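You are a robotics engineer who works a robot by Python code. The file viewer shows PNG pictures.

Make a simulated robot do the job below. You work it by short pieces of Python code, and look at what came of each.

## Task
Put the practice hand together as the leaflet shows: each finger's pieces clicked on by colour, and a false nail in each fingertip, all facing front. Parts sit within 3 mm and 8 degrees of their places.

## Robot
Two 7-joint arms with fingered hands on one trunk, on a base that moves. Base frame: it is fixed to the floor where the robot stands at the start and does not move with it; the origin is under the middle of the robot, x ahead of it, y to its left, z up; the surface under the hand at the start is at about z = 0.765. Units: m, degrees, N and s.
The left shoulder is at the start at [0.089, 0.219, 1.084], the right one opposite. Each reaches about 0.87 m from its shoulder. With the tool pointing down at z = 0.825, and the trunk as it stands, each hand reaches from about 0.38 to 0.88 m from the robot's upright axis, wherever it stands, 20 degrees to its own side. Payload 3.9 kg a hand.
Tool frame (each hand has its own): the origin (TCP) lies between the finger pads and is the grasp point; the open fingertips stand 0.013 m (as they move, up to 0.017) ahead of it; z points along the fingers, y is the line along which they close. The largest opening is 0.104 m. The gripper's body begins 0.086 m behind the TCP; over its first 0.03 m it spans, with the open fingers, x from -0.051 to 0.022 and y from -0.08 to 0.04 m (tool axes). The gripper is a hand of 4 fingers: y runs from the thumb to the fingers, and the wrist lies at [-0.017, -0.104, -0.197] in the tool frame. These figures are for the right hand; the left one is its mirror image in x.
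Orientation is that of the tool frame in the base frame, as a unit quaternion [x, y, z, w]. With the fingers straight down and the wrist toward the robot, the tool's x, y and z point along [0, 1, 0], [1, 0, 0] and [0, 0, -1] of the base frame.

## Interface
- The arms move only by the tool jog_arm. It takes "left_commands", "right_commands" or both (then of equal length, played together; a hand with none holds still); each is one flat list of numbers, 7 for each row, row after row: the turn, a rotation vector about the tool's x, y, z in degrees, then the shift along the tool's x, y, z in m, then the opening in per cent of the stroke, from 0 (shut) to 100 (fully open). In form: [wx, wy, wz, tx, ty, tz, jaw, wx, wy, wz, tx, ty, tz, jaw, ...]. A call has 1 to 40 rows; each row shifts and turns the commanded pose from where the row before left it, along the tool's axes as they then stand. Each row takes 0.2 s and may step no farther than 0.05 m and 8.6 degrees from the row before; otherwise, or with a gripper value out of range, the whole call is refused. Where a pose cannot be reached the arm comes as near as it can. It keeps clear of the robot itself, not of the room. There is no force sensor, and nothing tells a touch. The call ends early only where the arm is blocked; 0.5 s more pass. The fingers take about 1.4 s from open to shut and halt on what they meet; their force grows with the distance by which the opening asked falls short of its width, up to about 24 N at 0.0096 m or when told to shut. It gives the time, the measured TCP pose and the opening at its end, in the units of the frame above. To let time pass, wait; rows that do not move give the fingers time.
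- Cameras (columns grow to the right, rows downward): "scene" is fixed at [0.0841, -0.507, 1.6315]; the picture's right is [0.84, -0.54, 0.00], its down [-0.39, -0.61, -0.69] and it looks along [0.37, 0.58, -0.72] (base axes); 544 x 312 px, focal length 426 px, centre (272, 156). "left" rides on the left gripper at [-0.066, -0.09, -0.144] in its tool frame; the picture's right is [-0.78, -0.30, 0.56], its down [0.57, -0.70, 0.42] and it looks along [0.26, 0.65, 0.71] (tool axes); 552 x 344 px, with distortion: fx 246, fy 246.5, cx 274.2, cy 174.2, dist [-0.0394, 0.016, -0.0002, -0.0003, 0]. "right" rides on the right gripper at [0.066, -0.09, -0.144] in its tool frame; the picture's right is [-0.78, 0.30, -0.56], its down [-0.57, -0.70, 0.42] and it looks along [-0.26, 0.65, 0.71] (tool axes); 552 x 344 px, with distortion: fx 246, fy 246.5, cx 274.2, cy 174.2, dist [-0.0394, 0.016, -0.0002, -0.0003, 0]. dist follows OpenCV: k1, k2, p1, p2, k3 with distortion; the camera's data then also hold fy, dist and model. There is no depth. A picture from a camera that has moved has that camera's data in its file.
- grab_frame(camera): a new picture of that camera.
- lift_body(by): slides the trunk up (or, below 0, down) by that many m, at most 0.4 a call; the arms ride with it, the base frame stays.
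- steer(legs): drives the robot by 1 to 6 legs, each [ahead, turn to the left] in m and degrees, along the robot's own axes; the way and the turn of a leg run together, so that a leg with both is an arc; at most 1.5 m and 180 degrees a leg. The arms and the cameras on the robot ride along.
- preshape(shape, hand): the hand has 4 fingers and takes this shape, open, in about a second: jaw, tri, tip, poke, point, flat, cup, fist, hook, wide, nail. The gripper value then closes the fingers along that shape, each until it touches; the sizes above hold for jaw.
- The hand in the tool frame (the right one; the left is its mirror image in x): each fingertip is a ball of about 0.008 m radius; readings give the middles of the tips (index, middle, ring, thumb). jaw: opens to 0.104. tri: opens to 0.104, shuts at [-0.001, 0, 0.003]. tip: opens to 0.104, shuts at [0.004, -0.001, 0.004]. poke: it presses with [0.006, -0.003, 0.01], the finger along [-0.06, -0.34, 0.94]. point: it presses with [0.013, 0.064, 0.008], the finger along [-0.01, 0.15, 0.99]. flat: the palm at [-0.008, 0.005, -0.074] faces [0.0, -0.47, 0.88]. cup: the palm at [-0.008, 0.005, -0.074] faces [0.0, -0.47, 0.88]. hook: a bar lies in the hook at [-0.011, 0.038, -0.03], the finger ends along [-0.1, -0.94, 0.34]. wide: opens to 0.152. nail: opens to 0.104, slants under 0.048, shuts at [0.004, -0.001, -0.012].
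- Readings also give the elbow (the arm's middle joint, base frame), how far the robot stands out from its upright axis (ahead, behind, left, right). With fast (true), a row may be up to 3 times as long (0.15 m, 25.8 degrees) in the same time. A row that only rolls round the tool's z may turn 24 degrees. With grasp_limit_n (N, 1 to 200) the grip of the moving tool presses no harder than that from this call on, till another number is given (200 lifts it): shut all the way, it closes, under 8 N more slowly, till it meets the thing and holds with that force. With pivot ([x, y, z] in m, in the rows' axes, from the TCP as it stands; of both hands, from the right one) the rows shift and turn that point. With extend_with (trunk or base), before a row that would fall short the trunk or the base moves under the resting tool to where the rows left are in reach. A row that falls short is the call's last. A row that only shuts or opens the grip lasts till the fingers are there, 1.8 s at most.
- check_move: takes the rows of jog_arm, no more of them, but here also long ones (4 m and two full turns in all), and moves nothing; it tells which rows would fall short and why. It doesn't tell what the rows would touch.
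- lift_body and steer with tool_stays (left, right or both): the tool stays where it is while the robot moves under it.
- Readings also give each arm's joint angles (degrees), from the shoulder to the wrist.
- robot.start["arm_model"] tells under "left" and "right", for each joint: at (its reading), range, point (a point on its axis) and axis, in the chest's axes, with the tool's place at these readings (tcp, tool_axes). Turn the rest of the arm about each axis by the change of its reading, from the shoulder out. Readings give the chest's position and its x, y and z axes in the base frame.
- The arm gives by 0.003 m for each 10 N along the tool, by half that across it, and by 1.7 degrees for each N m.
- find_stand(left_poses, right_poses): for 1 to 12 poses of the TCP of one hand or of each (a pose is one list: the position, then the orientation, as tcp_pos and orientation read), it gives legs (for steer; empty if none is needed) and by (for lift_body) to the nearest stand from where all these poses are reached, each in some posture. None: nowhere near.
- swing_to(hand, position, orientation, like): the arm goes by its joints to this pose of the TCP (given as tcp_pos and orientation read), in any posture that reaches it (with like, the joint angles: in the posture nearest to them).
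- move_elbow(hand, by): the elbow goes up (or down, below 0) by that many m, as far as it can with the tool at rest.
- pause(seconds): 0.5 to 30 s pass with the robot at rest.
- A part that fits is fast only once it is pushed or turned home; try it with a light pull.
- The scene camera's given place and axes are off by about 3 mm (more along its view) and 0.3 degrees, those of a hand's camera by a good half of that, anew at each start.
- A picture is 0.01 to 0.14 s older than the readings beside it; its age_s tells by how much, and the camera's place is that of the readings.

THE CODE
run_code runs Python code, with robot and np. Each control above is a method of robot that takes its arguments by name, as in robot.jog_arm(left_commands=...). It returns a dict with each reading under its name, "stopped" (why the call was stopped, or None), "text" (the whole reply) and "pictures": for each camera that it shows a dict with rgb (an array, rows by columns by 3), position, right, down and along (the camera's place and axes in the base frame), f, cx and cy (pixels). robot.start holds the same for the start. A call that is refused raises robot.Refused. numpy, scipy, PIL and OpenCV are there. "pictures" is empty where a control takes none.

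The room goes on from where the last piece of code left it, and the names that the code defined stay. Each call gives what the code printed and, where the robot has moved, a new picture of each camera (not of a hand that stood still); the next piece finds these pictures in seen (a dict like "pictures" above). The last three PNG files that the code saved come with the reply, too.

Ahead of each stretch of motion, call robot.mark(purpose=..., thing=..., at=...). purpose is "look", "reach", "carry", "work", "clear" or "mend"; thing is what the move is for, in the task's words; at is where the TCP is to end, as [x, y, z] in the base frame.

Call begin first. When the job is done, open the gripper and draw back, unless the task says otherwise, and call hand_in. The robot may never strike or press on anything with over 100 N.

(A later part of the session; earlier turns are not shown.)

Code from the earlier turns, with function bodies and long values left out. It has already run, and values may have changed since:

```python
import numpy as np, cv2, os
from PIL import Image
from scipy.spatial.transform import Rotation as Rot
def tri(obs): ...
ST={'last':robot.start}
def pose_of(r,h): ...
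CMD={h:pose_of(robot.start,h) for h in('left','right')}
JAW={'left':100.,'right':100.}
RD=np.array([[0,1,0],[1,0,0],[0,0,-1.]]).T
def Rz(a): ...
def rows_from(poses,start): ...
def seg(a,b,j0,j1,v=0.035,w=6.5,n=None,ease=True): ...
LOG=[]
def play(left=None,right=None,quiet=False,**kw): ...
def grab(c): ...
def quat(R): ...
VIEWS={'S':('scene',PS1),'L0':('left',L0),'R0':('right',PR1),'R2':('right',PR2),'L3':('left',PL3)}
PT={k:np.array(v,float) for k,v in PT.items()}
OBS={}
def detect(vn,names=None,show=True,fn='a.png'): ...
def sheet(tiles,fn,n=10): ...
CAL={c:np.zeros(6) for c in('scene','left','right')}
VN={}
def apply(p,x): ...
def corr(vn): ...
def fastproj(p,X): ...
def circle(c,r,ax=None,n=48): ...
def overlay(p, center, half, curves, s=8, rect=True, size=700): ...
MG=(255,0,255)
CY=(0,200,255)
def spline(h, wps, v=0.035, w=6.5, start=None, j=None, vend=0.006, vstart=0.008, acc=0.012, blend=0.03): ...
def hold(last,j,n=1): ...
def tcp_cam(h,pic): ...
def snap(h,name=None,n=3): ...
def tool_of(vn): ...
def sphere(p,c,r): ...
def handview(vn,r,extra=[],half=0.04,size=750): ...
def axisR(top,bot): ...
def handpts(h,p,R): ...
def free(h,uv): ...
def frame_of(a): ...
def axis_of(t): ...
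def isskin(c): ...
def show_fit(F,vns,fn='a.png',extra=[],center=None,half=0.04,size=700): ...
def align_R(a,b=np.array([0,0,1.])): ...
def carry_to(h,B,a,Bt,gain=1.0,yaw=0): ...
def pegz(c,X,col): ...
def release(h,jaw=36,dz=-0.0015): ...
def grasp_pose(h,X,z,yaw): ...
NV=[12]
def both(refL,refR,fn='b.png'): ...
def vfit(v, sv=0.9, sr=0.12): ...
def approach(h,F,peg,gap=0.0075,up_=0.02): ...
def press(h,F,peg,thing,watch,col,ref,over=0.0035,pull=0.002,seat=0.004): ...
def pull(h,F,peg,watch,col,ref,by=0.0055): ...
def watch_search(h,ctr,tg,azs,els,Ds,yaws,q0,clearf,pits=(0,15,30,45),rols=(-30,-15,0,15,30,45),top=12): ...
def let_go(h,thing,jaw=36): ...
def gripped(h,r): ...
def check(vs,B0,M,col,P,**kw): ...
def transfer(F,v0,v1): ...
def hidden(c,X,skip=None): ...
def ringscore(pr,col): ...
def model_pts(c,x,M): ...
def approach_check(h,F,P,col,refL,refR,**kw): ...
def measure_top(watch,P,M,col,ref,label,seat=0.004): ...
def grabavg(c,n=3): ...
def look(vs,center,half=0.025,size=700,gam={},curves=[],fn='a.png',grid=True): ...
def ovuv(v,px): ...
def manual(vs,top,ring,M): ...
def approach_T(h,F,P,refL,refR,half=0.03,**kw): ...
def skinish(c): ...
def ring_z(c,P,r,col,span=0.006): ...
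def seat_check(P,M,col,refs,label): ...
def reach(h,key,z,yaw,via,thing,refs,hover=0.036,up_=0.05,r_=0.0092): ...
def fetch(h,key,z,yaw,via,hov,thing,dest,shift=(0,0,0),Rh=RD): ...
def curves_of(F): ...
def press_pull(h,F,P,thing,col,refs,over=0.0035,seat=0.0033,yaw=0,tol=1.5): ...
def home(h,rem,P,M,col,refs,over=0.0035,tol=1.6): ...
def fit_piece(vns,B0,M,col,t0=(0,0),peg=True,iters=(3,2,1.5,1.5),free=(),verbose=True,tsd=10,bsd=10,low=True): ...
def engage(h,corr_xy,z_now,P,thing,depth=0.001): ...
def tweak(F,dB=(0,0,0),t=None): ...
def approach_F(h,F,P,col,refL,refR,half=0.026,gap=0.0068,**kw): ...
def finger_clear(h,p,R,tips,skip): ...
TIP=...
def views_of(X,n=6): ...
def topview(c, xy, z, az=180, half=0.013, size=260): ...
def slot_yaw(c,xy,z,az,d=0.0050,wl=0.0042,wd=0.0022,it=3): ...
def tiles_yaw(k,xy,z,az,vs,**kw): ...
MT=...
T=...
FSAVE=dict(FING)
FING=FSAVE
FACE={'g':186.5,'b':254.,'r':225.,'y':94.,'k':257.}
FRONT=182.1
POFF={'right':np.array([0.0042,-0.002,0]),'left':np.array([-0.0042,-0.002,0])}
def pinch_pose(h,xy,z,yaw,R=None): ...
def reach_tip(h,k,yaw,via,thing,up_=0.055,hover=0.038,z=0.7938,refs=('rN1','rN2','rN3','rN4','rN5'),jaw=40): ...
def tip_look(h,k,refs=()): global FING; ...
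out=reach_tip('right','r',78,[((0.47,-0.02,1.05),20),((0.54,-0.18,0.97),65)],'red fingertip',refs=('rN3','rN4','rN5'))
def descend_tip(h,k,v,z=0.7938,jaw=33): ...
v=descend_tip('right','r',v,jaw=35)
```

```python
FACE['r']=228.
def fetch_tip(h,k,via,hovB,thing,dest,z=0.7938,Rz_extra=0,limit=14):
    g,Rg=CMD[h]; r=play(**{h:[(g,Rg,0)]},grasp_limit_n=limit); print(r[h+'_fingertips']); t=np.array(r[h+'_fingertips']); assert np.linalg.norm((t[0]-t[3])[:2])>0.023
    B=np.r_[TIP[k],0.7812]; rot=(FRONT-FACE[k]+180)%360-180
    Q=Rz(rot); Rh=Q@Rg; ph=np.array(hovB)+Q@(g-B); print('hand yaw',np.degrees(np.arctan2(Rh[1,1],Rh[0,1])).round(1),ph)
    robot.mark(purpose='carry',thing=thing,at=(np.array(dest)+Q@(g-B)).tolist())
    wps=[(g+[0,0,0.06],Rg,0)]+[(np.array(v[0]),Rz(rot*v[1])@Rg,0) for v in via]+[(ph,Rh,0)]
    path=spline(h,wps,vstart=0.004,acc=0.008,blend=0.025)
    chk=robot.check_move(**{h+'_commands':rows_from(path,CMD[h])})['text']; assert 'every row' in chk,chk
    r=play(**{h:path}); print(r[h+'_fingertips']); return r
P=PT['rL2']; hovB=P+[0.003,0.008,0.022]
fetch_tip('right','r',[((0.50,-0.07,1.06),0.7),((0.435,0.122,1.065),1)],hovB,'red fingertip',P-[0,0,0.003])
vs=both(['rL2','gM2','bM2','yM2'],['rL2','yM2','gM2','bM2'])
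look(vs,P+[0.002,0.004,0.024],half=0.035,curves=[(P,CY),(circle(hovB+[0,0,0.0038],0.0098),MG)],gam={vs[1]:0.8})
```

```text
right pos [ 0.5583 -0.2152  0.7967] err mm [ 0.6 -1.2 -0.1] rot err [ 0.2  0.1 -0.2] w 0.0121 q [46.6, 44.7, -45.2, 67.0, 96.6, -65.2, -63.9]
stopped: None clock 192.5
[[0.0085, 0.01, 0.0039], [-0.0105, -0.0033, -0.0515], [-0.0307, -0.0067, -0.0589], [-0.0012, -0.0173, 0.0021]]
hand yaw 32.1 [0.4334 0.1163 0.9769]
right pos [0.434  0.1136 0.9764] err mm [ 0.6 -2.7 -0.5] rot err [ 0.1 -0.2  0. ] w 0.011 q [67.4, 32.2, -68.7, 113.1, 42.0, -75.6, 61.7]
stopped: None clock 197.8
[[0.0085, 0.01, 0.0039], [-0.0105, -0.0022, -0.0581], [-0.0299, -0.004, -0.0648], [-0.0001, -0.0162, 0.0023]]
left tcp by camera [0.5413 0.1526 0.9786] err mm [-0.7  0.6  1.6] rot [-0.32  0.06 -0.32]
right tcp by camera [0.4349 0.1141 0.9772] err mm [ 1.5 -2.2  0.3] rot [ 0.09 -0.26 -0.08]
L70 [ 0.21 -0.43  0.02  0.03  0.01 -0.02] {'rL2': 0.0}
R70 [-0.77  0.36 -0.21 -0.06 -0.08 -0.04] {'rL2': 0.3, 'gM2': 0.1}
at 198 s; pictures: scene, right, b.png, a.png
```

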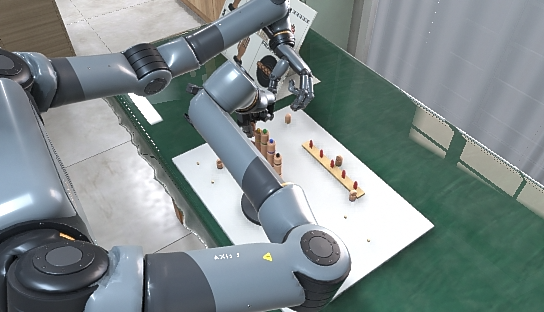

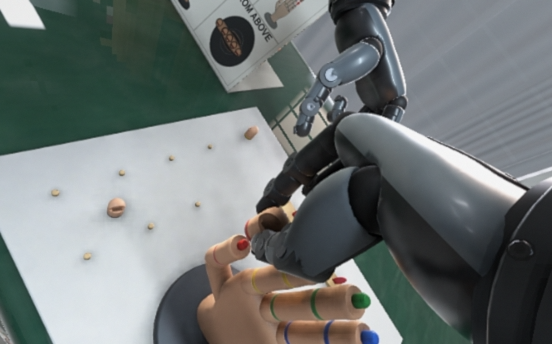

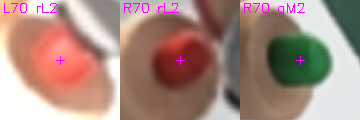

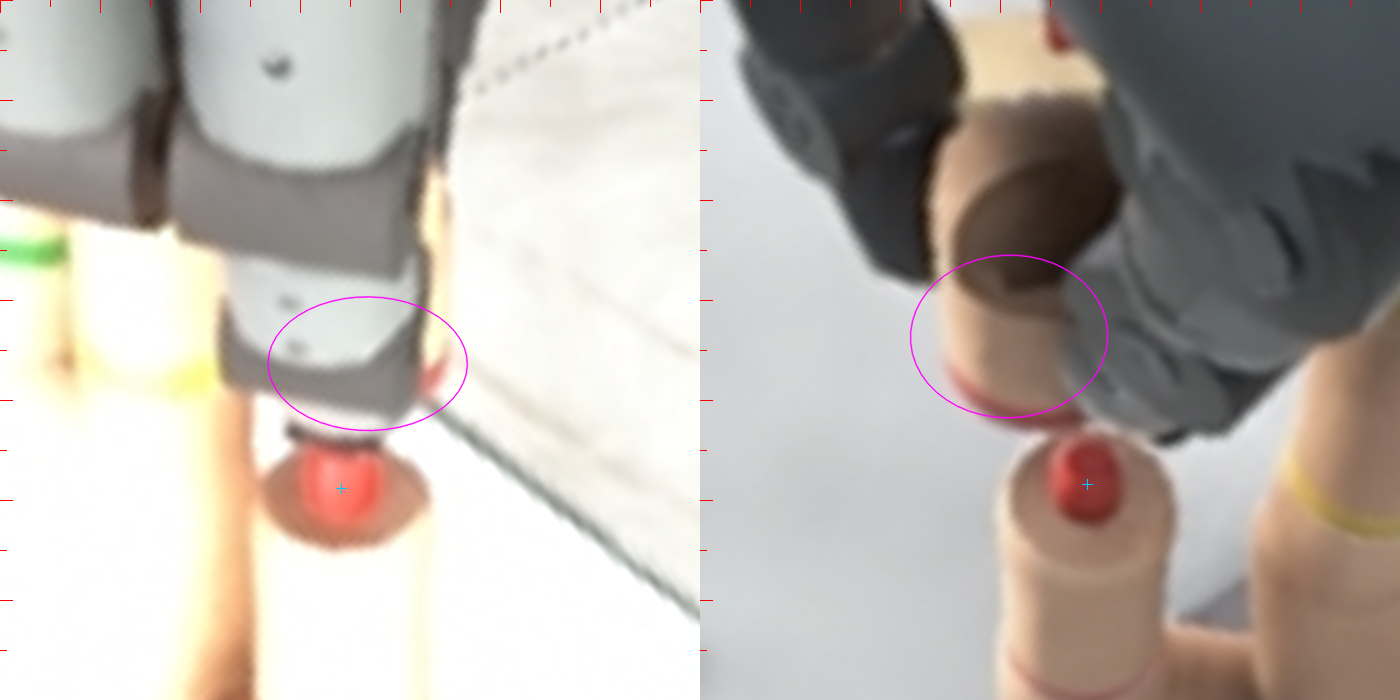

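```python
Xr,e=tri([(corr(vs[0]),ovuv(vs[0],(353,352))),(corr(vs[1]),ovuv(vs[1],(1039,336)))]); B=Xr-[0,0,0.0038]; print(B,e)
q,R=tool_of(vs[1]); print('in tool',R.T@(B-q))
def tip_curves(B,a,az,r,led=0.0183,H=0.033,d=0.0027,sl=0.0057):
    Fr=align_R(np.array([0,0,1.]),a)@Rz(az); W=lambda P:np.array(B)+np.array(P)@Fr.T
    w=np.sqrt(r*r-d*d); hc=H-r*1.15; t=np.linspace(0,np.pi,25)
    flat=[[d,w,led]]+[[d,w*np.cos(x),hc+1.15*w*np.sin(x)] for x in t]+[[d,-w,led],[d,w,led]]
    th=np.linspace(-np.arccos(d/r),np.arccos(d/r),20)
    return [(W(flat),MG),(W([[d,-.005,led],[sl,-.005,led],[sl,.005,led],[d,.005,led]]),CY),(W([[r*np.cos(x),r*np.sin(x),led] for x in th]),MG),(circle(np.array(B)+a*0.0038,r-0.0003,Fr),MG)]
up_=np.array([0,0,1.])
c=dict(corr('R69')); i1=overlay(c,np.r_[TIP['r'],0.798],0.02,tip_curves(np.r_[TIP['r'],0.7812],up_,228,0.0099),size=520)
c=dict(corr(vs[1])); c['rgb']=(255*(c['rgb']/255.)**0.7).astype(np.uint8)
i2=overlay(c,B+[0,0,0.0168],0.02,tip_curves(B,up_,182,0.0099),size=520); i3=overlay(c,B+[0,0,0.0168],0.02,[],size=520)
i4=cv2.resize(tiles_yaw('r',B,B[2]+0.0183,182,[vs[1]])[0],(520,520))
sheet([i1,i2,i3,i4],'a.png',2)
```

```text
[0.4286 0.1149 0.9606] [array([-0.1, -0.3]), array([-0.3, -0.1])]
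in tool [ 0.0035 -0.0041  0.016 ]
at 198 s; pictures: a.png
```

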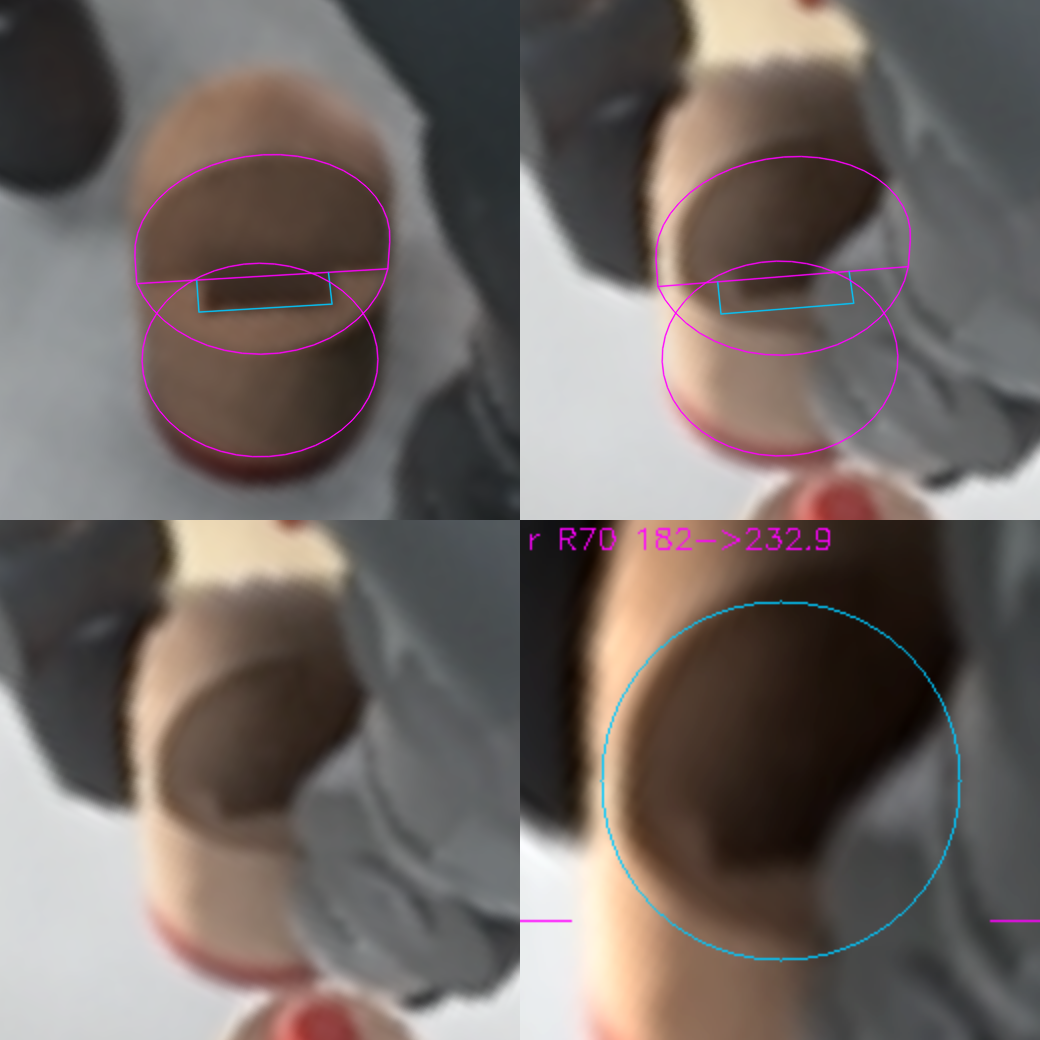

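```python
def mkF(B,t,M,vs):
    t=np.array(t,float); B=np.array(B,float); return dict(B=B,t=t,a=axis_of(t),M=M,meas=[],pegs=[],x=np.r_[B*1000,t],vs=vs)
F=mkF([0.4290,0.1149,0.9612],(0,0),dict(r=0.0097,hr=0.0038,Ls=0.018),vs)
def approach_tip(h,F,P,refL,refR,yaw=0,gap=0.007,half=0.026,az=182,**kw):
    v0=[v for v in F['vs'] if VIEWS[v][0]==h][0]
    p,R=carry_to(h,F['B'],F['a'],P+[0,0,gap],yaw=yaw); mid=p.copy(); mid[2]=max(p[2]+0.004,CMD[h][0][2]-0.008)
    r=play(**{h:spline(h,[(mid,R,JAW[h]),(p,R,JAW[h])],v=0.02,vend=0.004,acc=0.006,blend=0.006)}); print(r[h+'_fingertips'])
    vs=both(refL,refR); v1=[v for v in vs if VIEWS[v][0]==h][0]
    G=transfer(F,v0,v1); G['vs']=vs; print('by transfer',((G['B']-P)*1000).round(1),G['t'].round(1))
    print('clear when seated',finger_clear(h,p+P-G['B']-[0,0,0.003],R,r[h+'_fingertips'],kw.get('col')))
    look(vs,P+[0,0,0.014],half=half,curves=[(circle(G['B']+G['a']*0.0038,G['M']['r'],frame_of(G['a'])),MG),(circle(P-[0,0,0.0033],G['M']['r']),CY),(P,CY)],gam={v:0.75 for v in vs if VIEWS[v][0]=='right'})
    return G,vs
G,vs=approach_tip('right',F,P,['gM2'],['gM2','bM2'],yaw=-3,col='r')
```

```text
right pos [0.4302 0.11   0.9602] err mm [-0.1 -0.9 -1.7] rot err [ 0.  -0.2 -0. ] w 0.011 q [65.7, 31.9, -70.1, 113.4, 38.9, -76.4, 65.0]
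stopped: None clock 198.9
[[0.0085, 0.01, 0.0039], [-0.0105, -0.0022, -0.0581], [-0.0299, -0.004, -0.0648], [-0.0001, -0.0162, 0.0023]]
left tcp by camera [0.5412 0.1527 0.9788] err mm [-0.8  0.7  1.8] rot [-0.33  0.03 -0.32]
right tcp by camera [0.432  0.1096 0.9614] err mm [ 1.7 -1.3 -0.5] rot [ 0.06 -0.17  0.13]
R71 [-0.18 -0.42 -0.45 -0.02  0.01 -0.01] {'gM2': 2.9, 'bM2': 0.3}
by transfer [1.  1.3 7.2] [-0. -0.]
clear when seated {'ring-y': np.float64(5.8)}
at 199 s; pictures: scene, right, b.png, a.png
```

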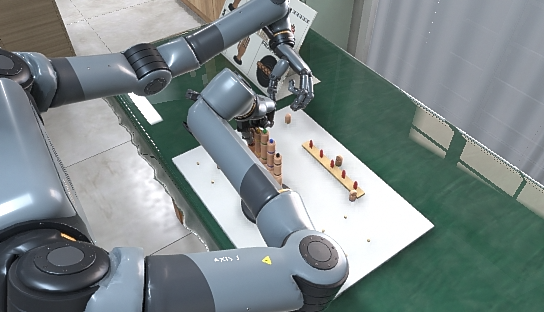

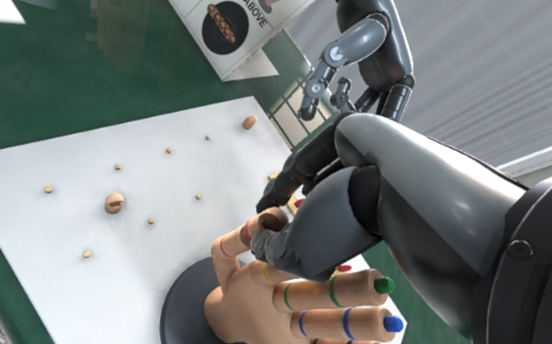

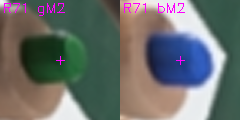

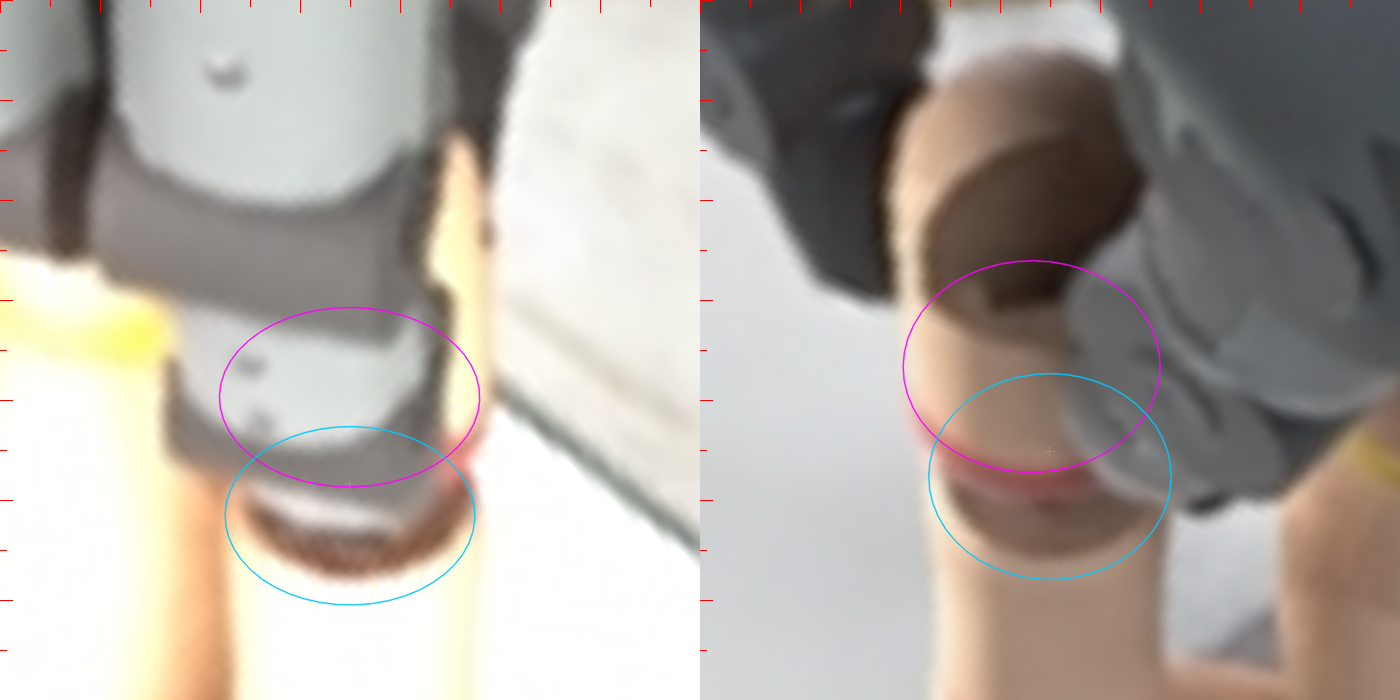

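```python
def engage_tip(h,G,corr_xy,P,thing,yaw=0,depth=0.0012):
    j=JAW[h]; p,R=CMD[h]; Q=Rz(yaw); p1=G['B']+Q@(p-G['B'])+[corr_xy[0],corr_xy[1],0]; R1=Q@R; d=G['B'][2]-(P[2]+depth); p2=p1-[0,0,d]
    robot.mark(purpose='work',thing=thing,at=(p2-[0,0,0.004]).tolist())
    e0=0.5*(ST['last'][h+'_tcp_pos'][2]+tcp_cam(h,grab(h))[0][2])-p[2]
    r=play(**{h:[(p1,R1,j)]*(2 if yaw else 1)+seg((p1,R1),(p2,R1),j,j,n=max(2,int(np.ceil(d/0.002))),ease=False)})
    e=0.5*(r[h+'_tcp_pos'][2]+tcp_cam(h,grab(h))[0][2])-p2[2]; print('give mm',round(e*1000,1),'before',round(e0*1000,1))
    return e-0.6*e0<0.0021
OBS.pop(('R70','gM2'),None)
if engage_tip('right',G,(-0.00055,-0.0007),P,'red fingertip',yaw=-3):
    ok=home('right',0.0040,P,G['M'],'r',(['kM2'],['bM2']),tol=2.2)
else:
    vs=both(['kM2'],['bM2']); look(vs,P+[0,0,0.014],half=0.026,curves=[(P,CY)])
```

```text
right pos [0.4321 0.1096 0.9585] err mm [ 2.4 -0.5  2.5] rot err [-0.1 -0.1  0.3] w 0.011 q [65.4, 31.2, -70.3, 113.2, 37.6, -78.4, 67.7]
stopped: None clock 200.3
give mm 2.1 before -1.1
left tcp by camera [0.5415 0.1527 0.9785] err mm [-0.5  0.7  1.5] rot [-0.33  0.05 -0.32]
right tcp by camera [0.4318 0.108  0.9576] err mm [ 2.1 -2.1  1.6] rot [-0.13 -0.14  0.2 ]
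L72 [ 1.09  1.25 -0.3  -0.08  0.09  0.05] {'kM2': 0.2}
R72 [ 0.73 -0.61 -0.    0.02  0.03 -0.03] {'bM2': 0.1}
at 200 s; pictures: scene, b.png, a.png
```

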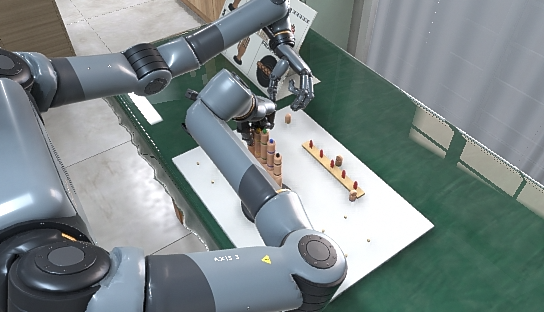

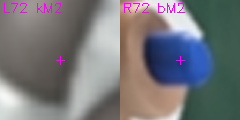

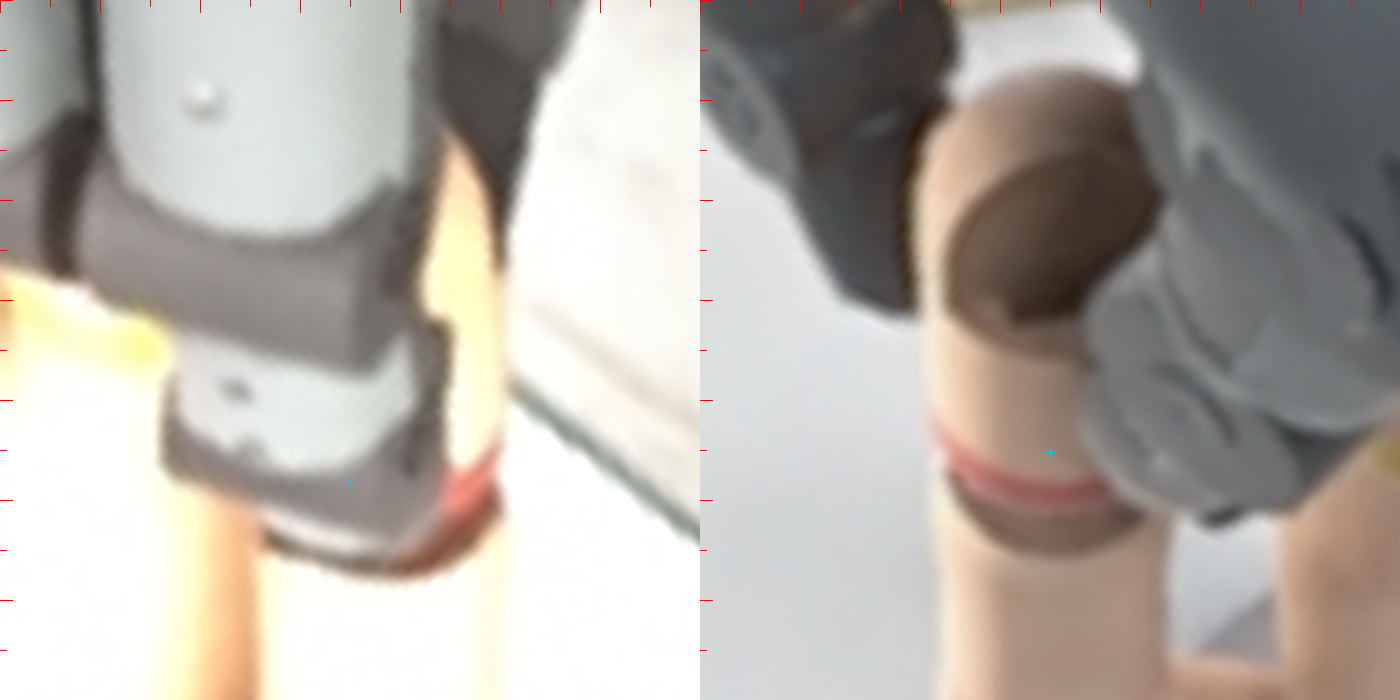

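```python
OBS.pop(('L72','kM2'),None); VN['L72']=VN['L70'].copy()
Y=PT['yM2']; cur=[(Y,MG),(circle(Y-[0,0,0.004],0.009),MG),(circle(Y+[0,0,0.0045],0.003),MG)]
p,R=pose_of(ST['last'],'right'); print('yellow peg in tool',R.T@(Y-p))
ims=[]
for v in vs:
    c=dict(corr(v)); 
    if v[0]=='R': c['rgb']=(255*(c['rgb']/255.)**0.7).astype(np.uint8)
    ims.append(overlay(c,[0.427,0.09,0.99],0.07,cur,size=750))
sheet(ims,'a.png',2)
s=grabavg('scene',4); c=apply(s,CAL['scene']); Image.fromarray(overlay(c,[0.427,0.09,0.99],0.09,cur,size=800)).save('b.png')
```

```text
yellow peg in tool [-0.0264 -0.0188 -0.0443]
at 200 s; pictures: a.png, b.png
```

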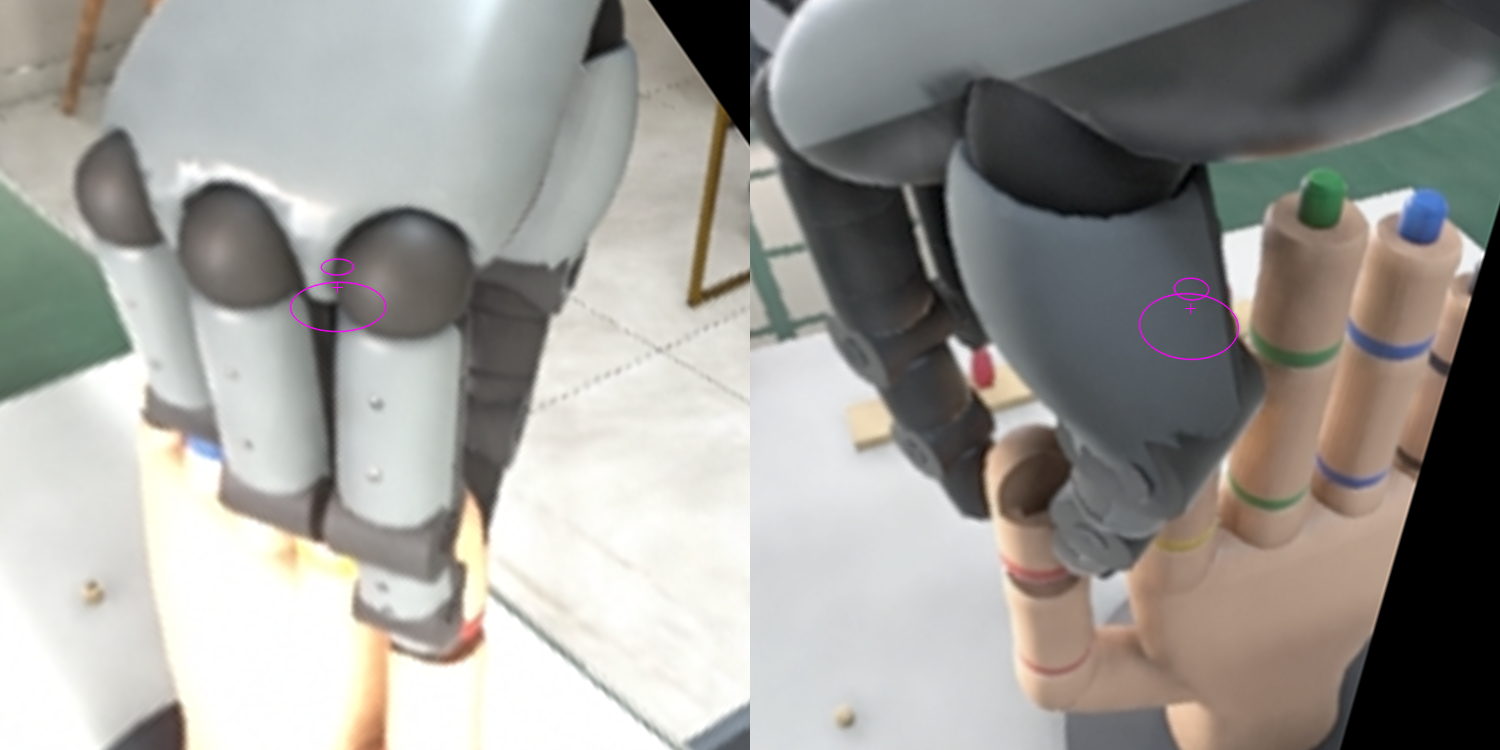

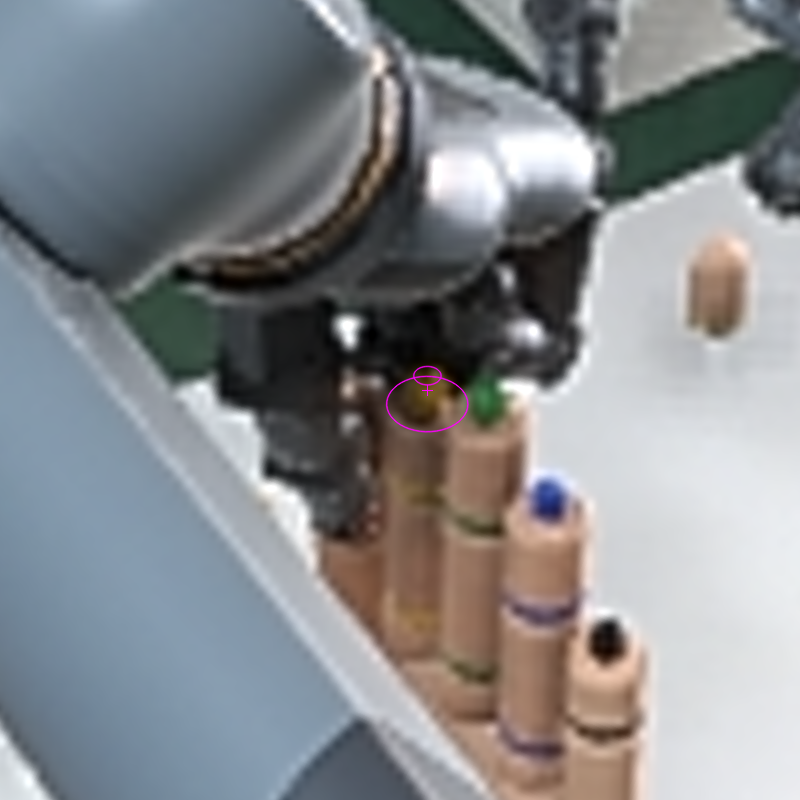

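```python
from PIL import Image
for c in ('scene','left','right'):
    p=grabavg(c); im=cv2.resize(p['rgb'],None,fx=2.4,fy=2.4,interpolation=cv2.INTER_CUBIC); Image.fromarray(im).save(c+'_full.png')
```

```text
at 200 s; pictures: scene_full.png, left_full.png, right_full.png
```

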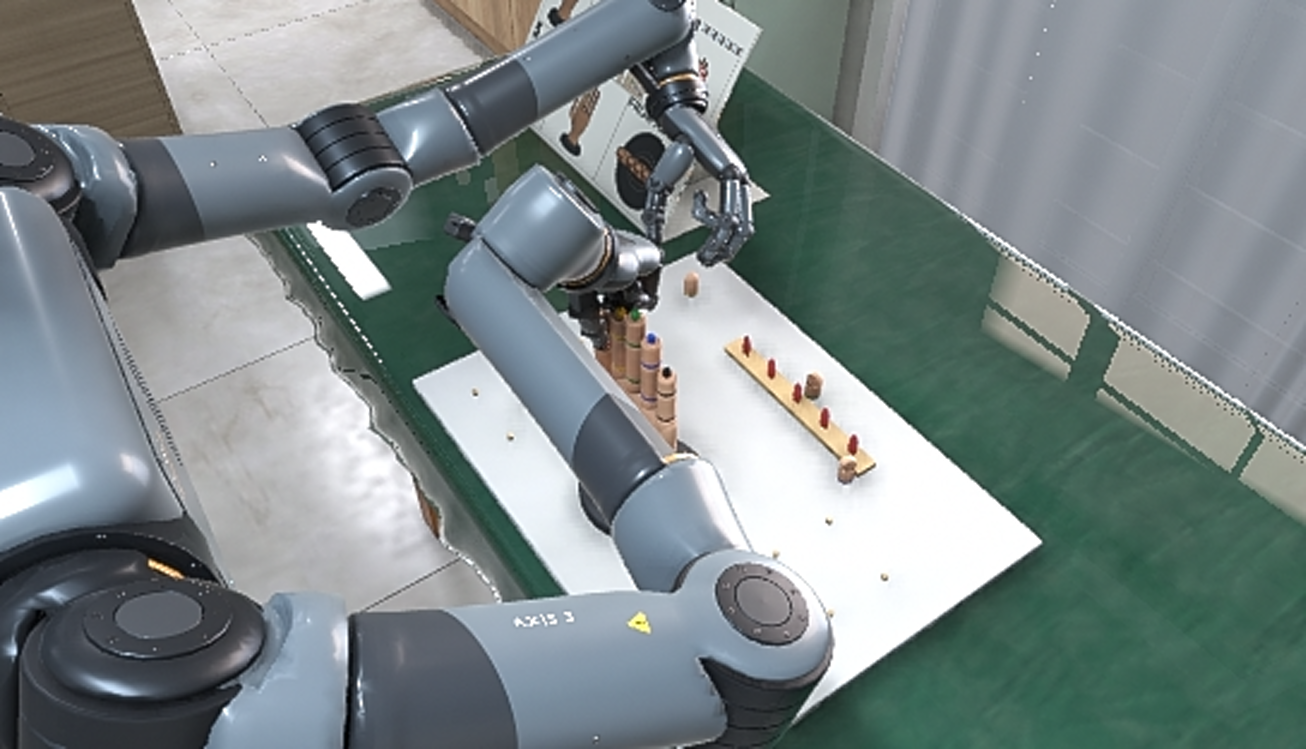

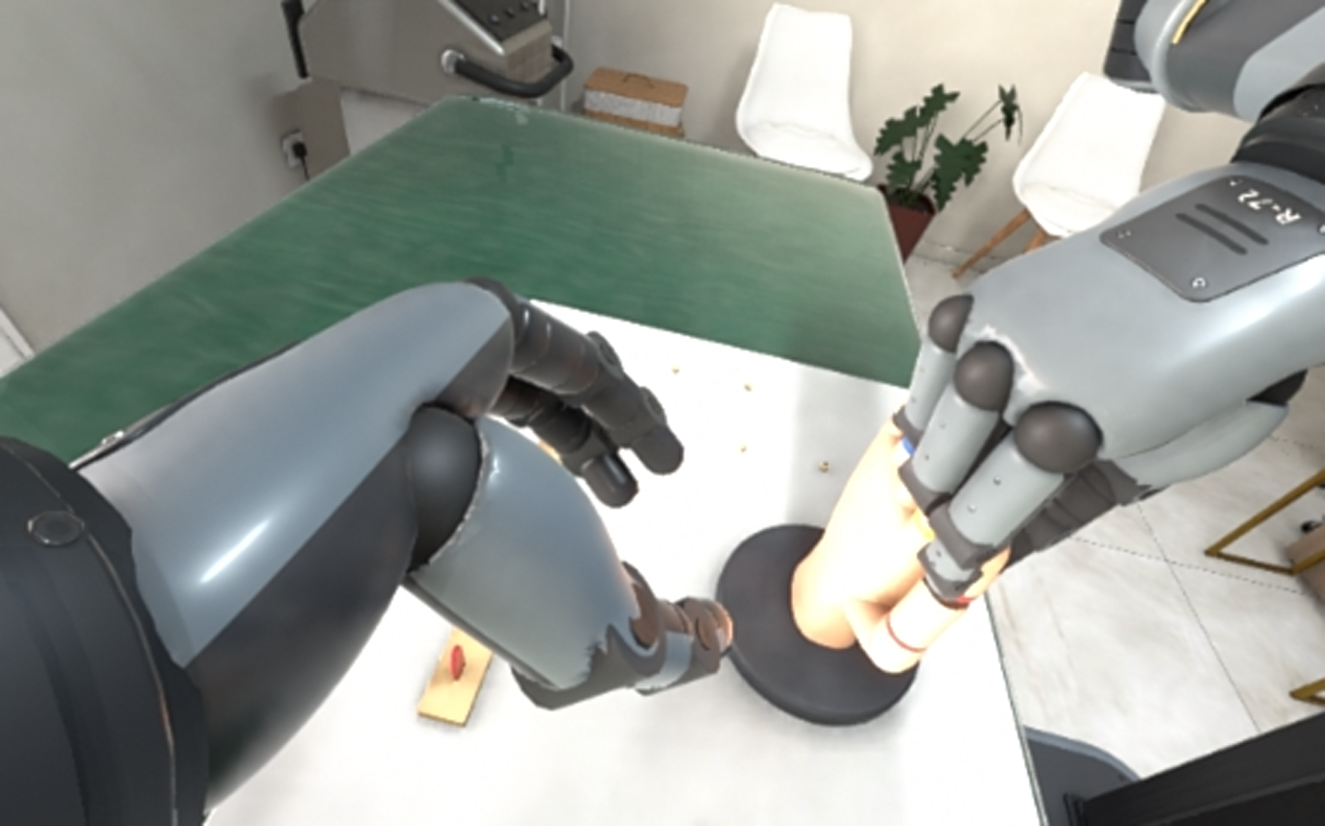

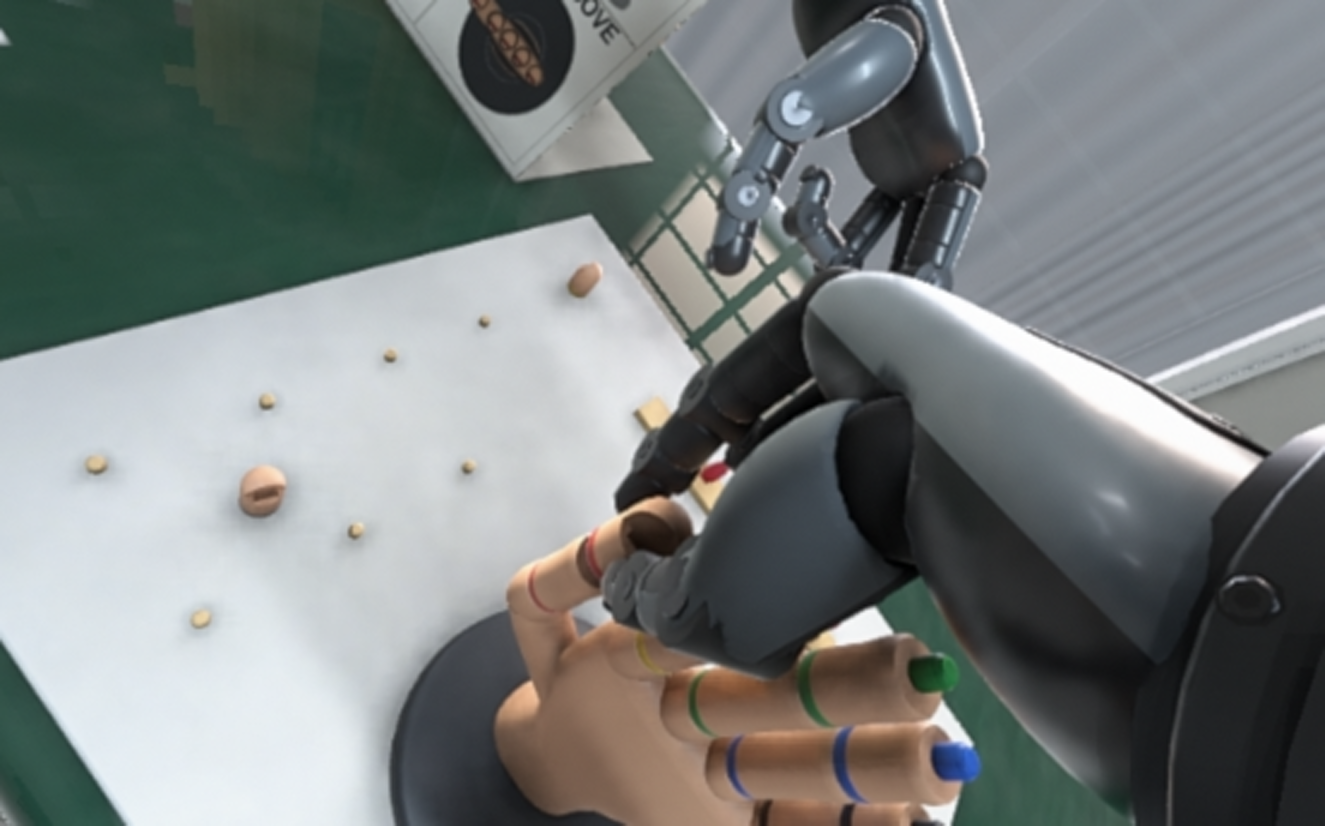

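```python
for r in LOG[-6:]:
    print(r['clock'],r['right_tcp_pos'],r['right_orientation'],r['right_fingertips'],r['right_joint angles'])
for v in [k for k in VIEWS if k[0]=='R'][-5:]:
    q,R=tool_of(v); q0,R0=tcp_cam('right',VIEWS[v][1]); print(v,q.round(4),q0.round(4),np.degrees(Rot.from_matrix(R@CMD['right'][1].T).as_rotvec()).round(2),VN.get(v,np.zeros(6)).round(2))
look(vs,P+[0,0,0.010],half=0.02,curves=[(circle(P-[0,0,0.0033],0.0102),CY),(P,CY),(circle(P+[0,0,0.0047],0.0042),CY)],gam={'R72':0.7})
```

```text
189.3 [0.5582, -0.2191, 0.8348] [0.106, 0.994, 0.002, -0.001] [[0.0091, 0.0279, 0.0037], [-0.0108, -0.0029, -0.046], [-0.0307, -0.0072, -0.0542], [0.0003, -0.0286, 0.002]] [47.7, 48.5, -44.4, 72.0, 97.9, -67.3, -60.4]
190.8 [0.5584, -0.2158, 0.7968] [0.106, 0.994, 0.002, -0.001] [[0.0093, 0.0256, 0.0036], [-0.0117, -0.0028, -0.0447], [-0.0307, -0.0072, -0.0542], [-0.0005, -0.0265, 0.0035]] [46.5, 44.7, -45.2, 67.0, 96.6, -65.2, -64.0]
192.5 [0.5583, -0.2152, 0.7967] [0.106, 0.994, 0.002, -0.001] [[0.0085, 0.01, 0.0039], [-0.0105, -0.0033, -0.0515], [-0.0307, -0.0067, -0.0589], [-0.0012, -0.0173, 0.0021]] [46.6, 44.7, -45.2, 67.0, 96.6, -65.2, -63.9]
197.8 [0.434, 0.1136, 0.9764] [0.484, 0.875, 0.002, 0.001] [[0.0085, 0.01, 0.0039], [-0.0105, -0.0022, -0.0581], [-0.0299, -0.004, -0.0648], [-0.0001, -0.0162, 0.0023]] [67.4, 32.2, -68.7, 113.1, 42.0, -75.6, 61.7]
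198.9 [0.4302, 0.11, 0.9602] [0.507, 0.862, 0.001, 0.001] [[0.0085, 0.01, 0.0039], [-0.0105, -0.0022, -0.0581], [-0.0299, -0.004, -0.0648], [-0.0001, -0.0162, 0.0023]] [65.7, 31.9, -70.1, 113.4, 38.9, -76.4, 65.0]
200.3 [0.4321, 0.1096, 0.9585] [0.527, 0.85, 0.0, 0.001] [[0.0085, 0.01, 0.0039], [-0.0105, -0.0022, -0.0581], [-0.0299, -0.004, -0.0648], [-0.0001, -0.0162, 0.0023]] [65.4, 31.2, -70.3, 113.2, 37.6, -78.4, 67.7]
R68 [ 0.5582 -0.2186  0.8348] [ 0.558  -0.2179  0.8355] [ 0.32 -0.17 51.83] [-0.2   0.76  0.17 -0.08 -0.03  0.01]
R69 [ 0.5582 -0.2157  0.7961] [ 0.5582 -0.2157  0.7961] [ 0.46 -0.08 51.74] [0. 0. 0. 0. 0. 0.]
R70 [0.4339 0.1141 0.9766] [0.4349 0.1141 0.9772] [ 0.04 -0.17  5.95] [-0.77  0.36 -0.21 -0.06 -0.08 -0.04]
R71 [0.4317 0.1099 0.9618] [0.432  0.1096 0.9614] [ 0.04 -0.17  3.12] [-0.18 -0.42 -0.45 -0.02  0.01 -0.01]
R72 [0.4325 0.1081 0.9583] [0.4318 0.108  0.9576] [-0.14 -0.17  0.22] [ 0.73 -0.61 -0.    0.02  0.03 -0.03]
at 200 s; pictures: a.png
```

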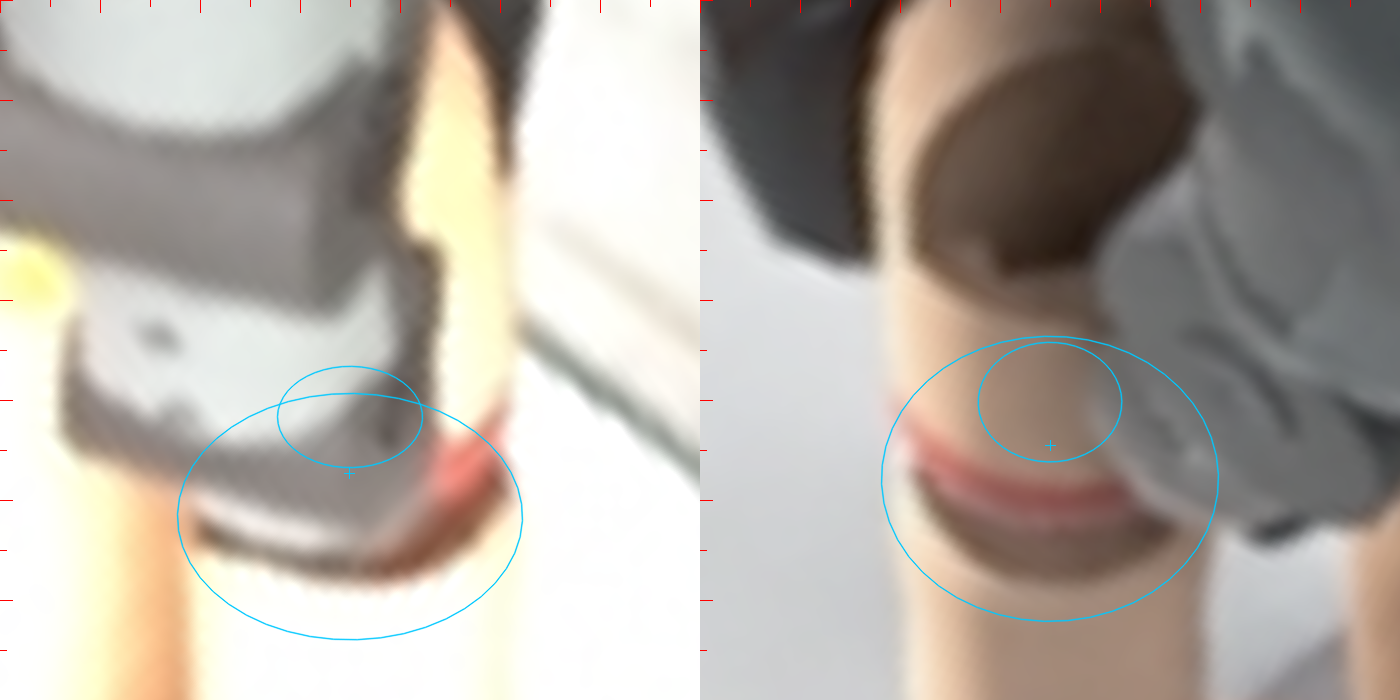

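```python
h='right'; p,R=CMD[h]; p1=p+[0.0018,0.0005,0.0005]; p2=p+[0.0018,0.0005,0]
robot.mark(purpose='work',thing='red fingertip',at=(p2-[0,0,0.004]).tolist())
r=play(right=[(p1,R,0),(p2,R,0)])
q=tcp_cam(h,grab(h))[0]; print('err',((np.array(r['right_tcp_pos'])-p2)*1000).round(1),((q-p2)*1000).round(1)); print(r['right_fingertips'])
import io,contextlib
with contextlib.redirect_stdout(io.StringIO()): vs=both(['rH','yH'],['gL2','bL2','bM2'][2:]) if False else None
NV[0]+=1; a,b='L%d'%NV[0],'R%d'%NV[0]; snap('left',a); snap('right',b); VN[a]=VN['L72'].copy(); vs=(a,b)
print([k for (v,k) in OBS if v=='R72'],[k for (v,k) in OBS if v=='L72'])
look(vs,P+[0,0,0.010],half=0.02,curves=[(circle(P-[0,0,0.0033],0.0102),CY),(P,CY)],gam={b:0.7})
```

```text
right pos [0.4333 0.1092 0.9573] err mm [ 1.8 -1.4  1.3] rot err [-0.1  0.1  0.3] w 0.011 q [65.4, 31.1, -70.4, 112.9, 37.7, -78.2, 67.6]
stopped: None clock 200.7
err [ 1.8 -1.4  1.3] [-0.2 -1.8  0.6]
[[0.0085, 0.01, 0.0039], [-0.0105, -0.0022, -0.0581], [-0.0299, -0.004, -0.0648], [-0.0001, -0.0162, 0.0023]]
left tcp by camera [0.5412 0.1526 0.9788] err mm [-0.8  0.6  1.8] rot [-0.33  0.03 -0.33]
right tcp by camera [0.4313 0.1087 0.9566] err mm [-0.2 -1.8  0.6] rot [0.02 0.   0.39]
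['bM2'] []
at 201 s; pictures: scene, a.png
```

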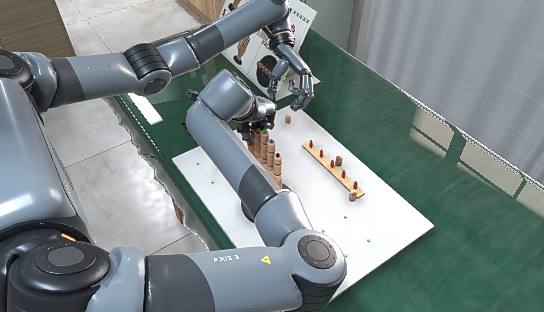

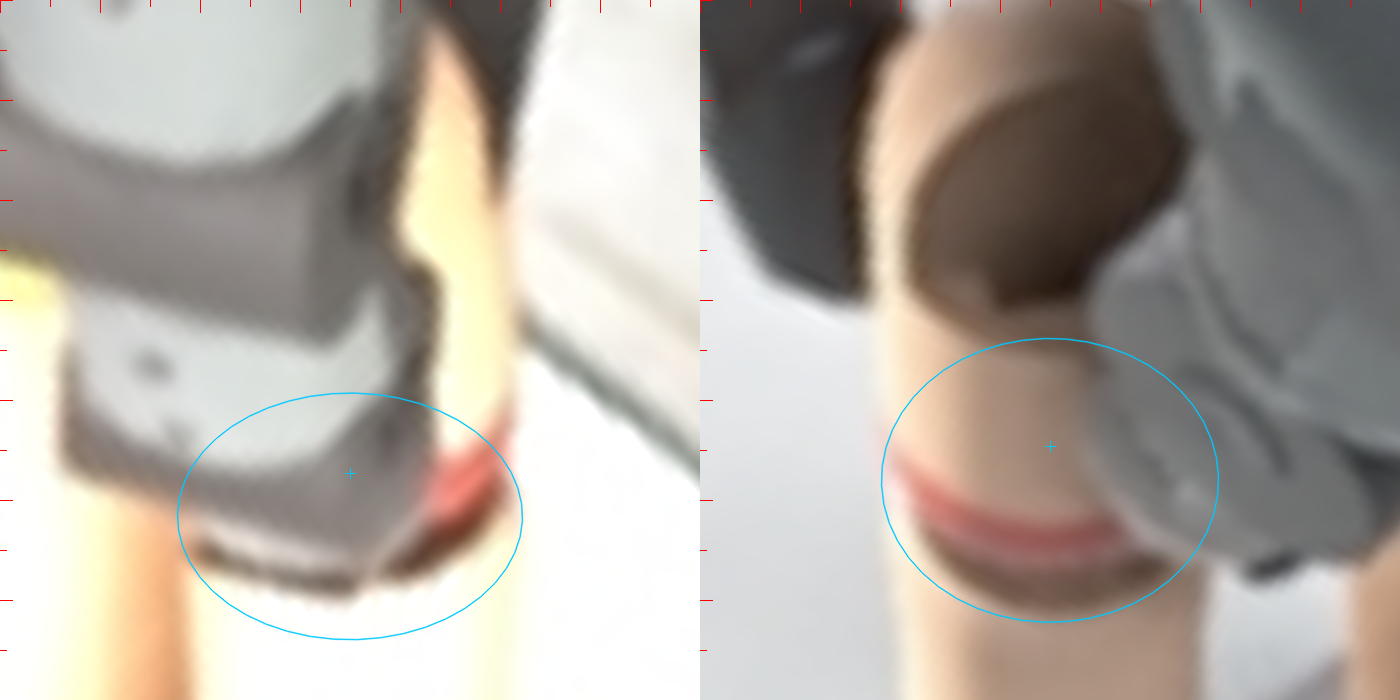

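```python
robot.mark(purpose='work',thing='red fingertip',at=(CMD['right'][0]-[0,0,0.005]).tolist())
ok=home('right',0.0046,P,G['M'],'r',([],['bM2']) if False else (['rN1'],['bM2']))
```

```text
right pos [0.4325 0.1087 0.9556] err mm [ 1.  -1.9  7.7] rot err [-0.4 -0.2  0.3] w 0.0106 q [65.3, 30.9, -70.6, 112.4, 37.3, -78.0, 67.3]
stopped: None clock 201.9
[[0.0074, 0.0091, 0.005], [-0.0105, -0.0022, -0.0581], [-0.0305, -0.0045, -0.0659], [0.0, -0.0164, 0.0025]]
pressed L74 ring off (mm) 2.7 band 3.7 n 16
pressed R74 ring off (mm) 4.0 band 2.4 n 7
NOT OK
at 202 s; pictures: scene, b.png, a.png
```

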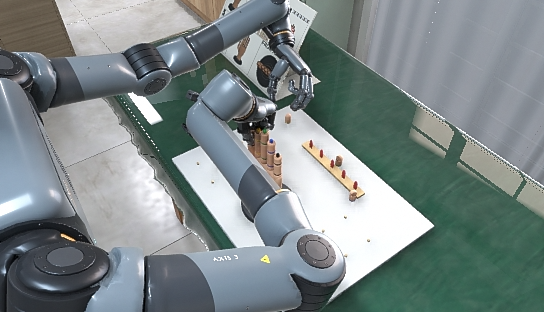

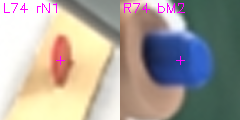

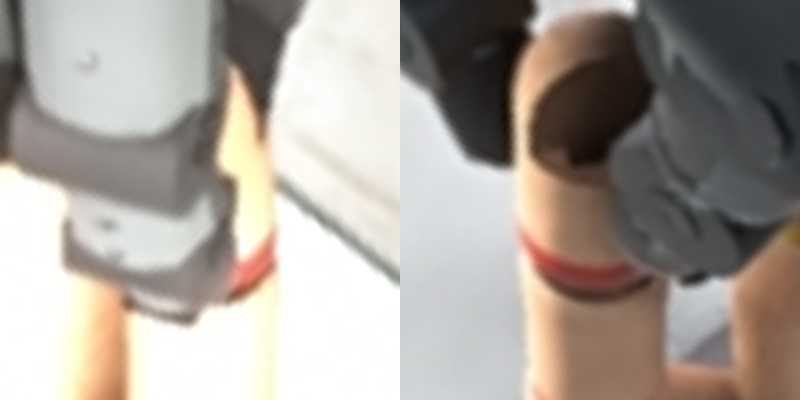

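```python
NV[0]+=1; s='S%d'%NV[0]; snap('scene',s)
r=ST['last']; q,R=tool_of('R74'); print(q)
for k in ('yM2','gM2'): print(k,'in tool',R.T@(PT[k]+[0,0,0.0047]-q))
ims=[]
for v,g_ in ((s,0.6),('L74',0.8),('R74',0.6)):
    c=dict(corr(v)); c['rgb']=(255*(c['rgb']/255.)**g_).astype(np.uint8)
    cur=[(sphere(c,q+R@np.array(t),0.008),MG) for t in r['right_fingertips']]+[(circle(PT[k]+[0,0,0.0047],0.0042),CY) for k in ('yM2','gM2')]+[(circle(PT[k]-[0,0,0.004],0.009),CY) for k in ('yM2','gM2')]
    ims.append(overlay(c,PT['yM2']+[0,0.01,0],0.06,cur,size=640))
sheet(ims,'a.png',3)
```

```text
Traceback (most recent call last):
  File "code105", line 1, in <module>
    NV[0]+=1; s='S%d'%NV[0]; snap('scene',s)
                             ~~~~^^^^^^^^^^^
  File "code17", line 30, in snap
    p=grabavg(h,n); q,R=tcp_cam(h,p)
                        ~~~~~~~^^^^^
  File "code17", line 28, in tcp_cam
    R=camR(pic)@MOUNT[h][1].T; return pic['position']-R@MOUNT[h][0],R
                ~~~~~^^^
KeyError: 'scene'
at 202 s; pictures: none, as the robot has not moved
```

```python
def scene_now(n=5):
    return apply(grabavg('scene',n),CAL['scene'])
r=ST['last']; q,R=tool_of('R74'); print(q)
for k in ('yM2','gM2'): print(k,'in tool',R.T@(PT[k]+[0,0,0.0047]-q))
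ims=[]
for c,g_ in ((scene_now(),0.6),(corr('L74'),0.8),(corr('R74'),0.6)):
    c=dict(c); c['rgb']=(255*(c['rgb']/255.)**g_).astype(np.uint8)
    cur=[(sphere(c,q+R@np.array(t),0.008),MG) for t in r['right_fingertips']]+[(circle(PT[k]+[0,0,0.0047],0.0042),CY) for k in ('yM2','gM2')]+[(circle(PT[k]-[0,0,0.004],0.009),CY) for k in ('yM2','gM2')]
    ims.append(overlay(c,PT['yM2']+[0,0.01,0],0.06,cur,size=640))
sheet(ims,'a.png',3)
```

```text
[0.4333 0.1096 0.9559]
yM2 in tool [-0.0261 -0.0199 -0.0515]
gM2 in tool [-0.0482 -0.0297 -0.0684]
at 202 s; pictures: a.png
```

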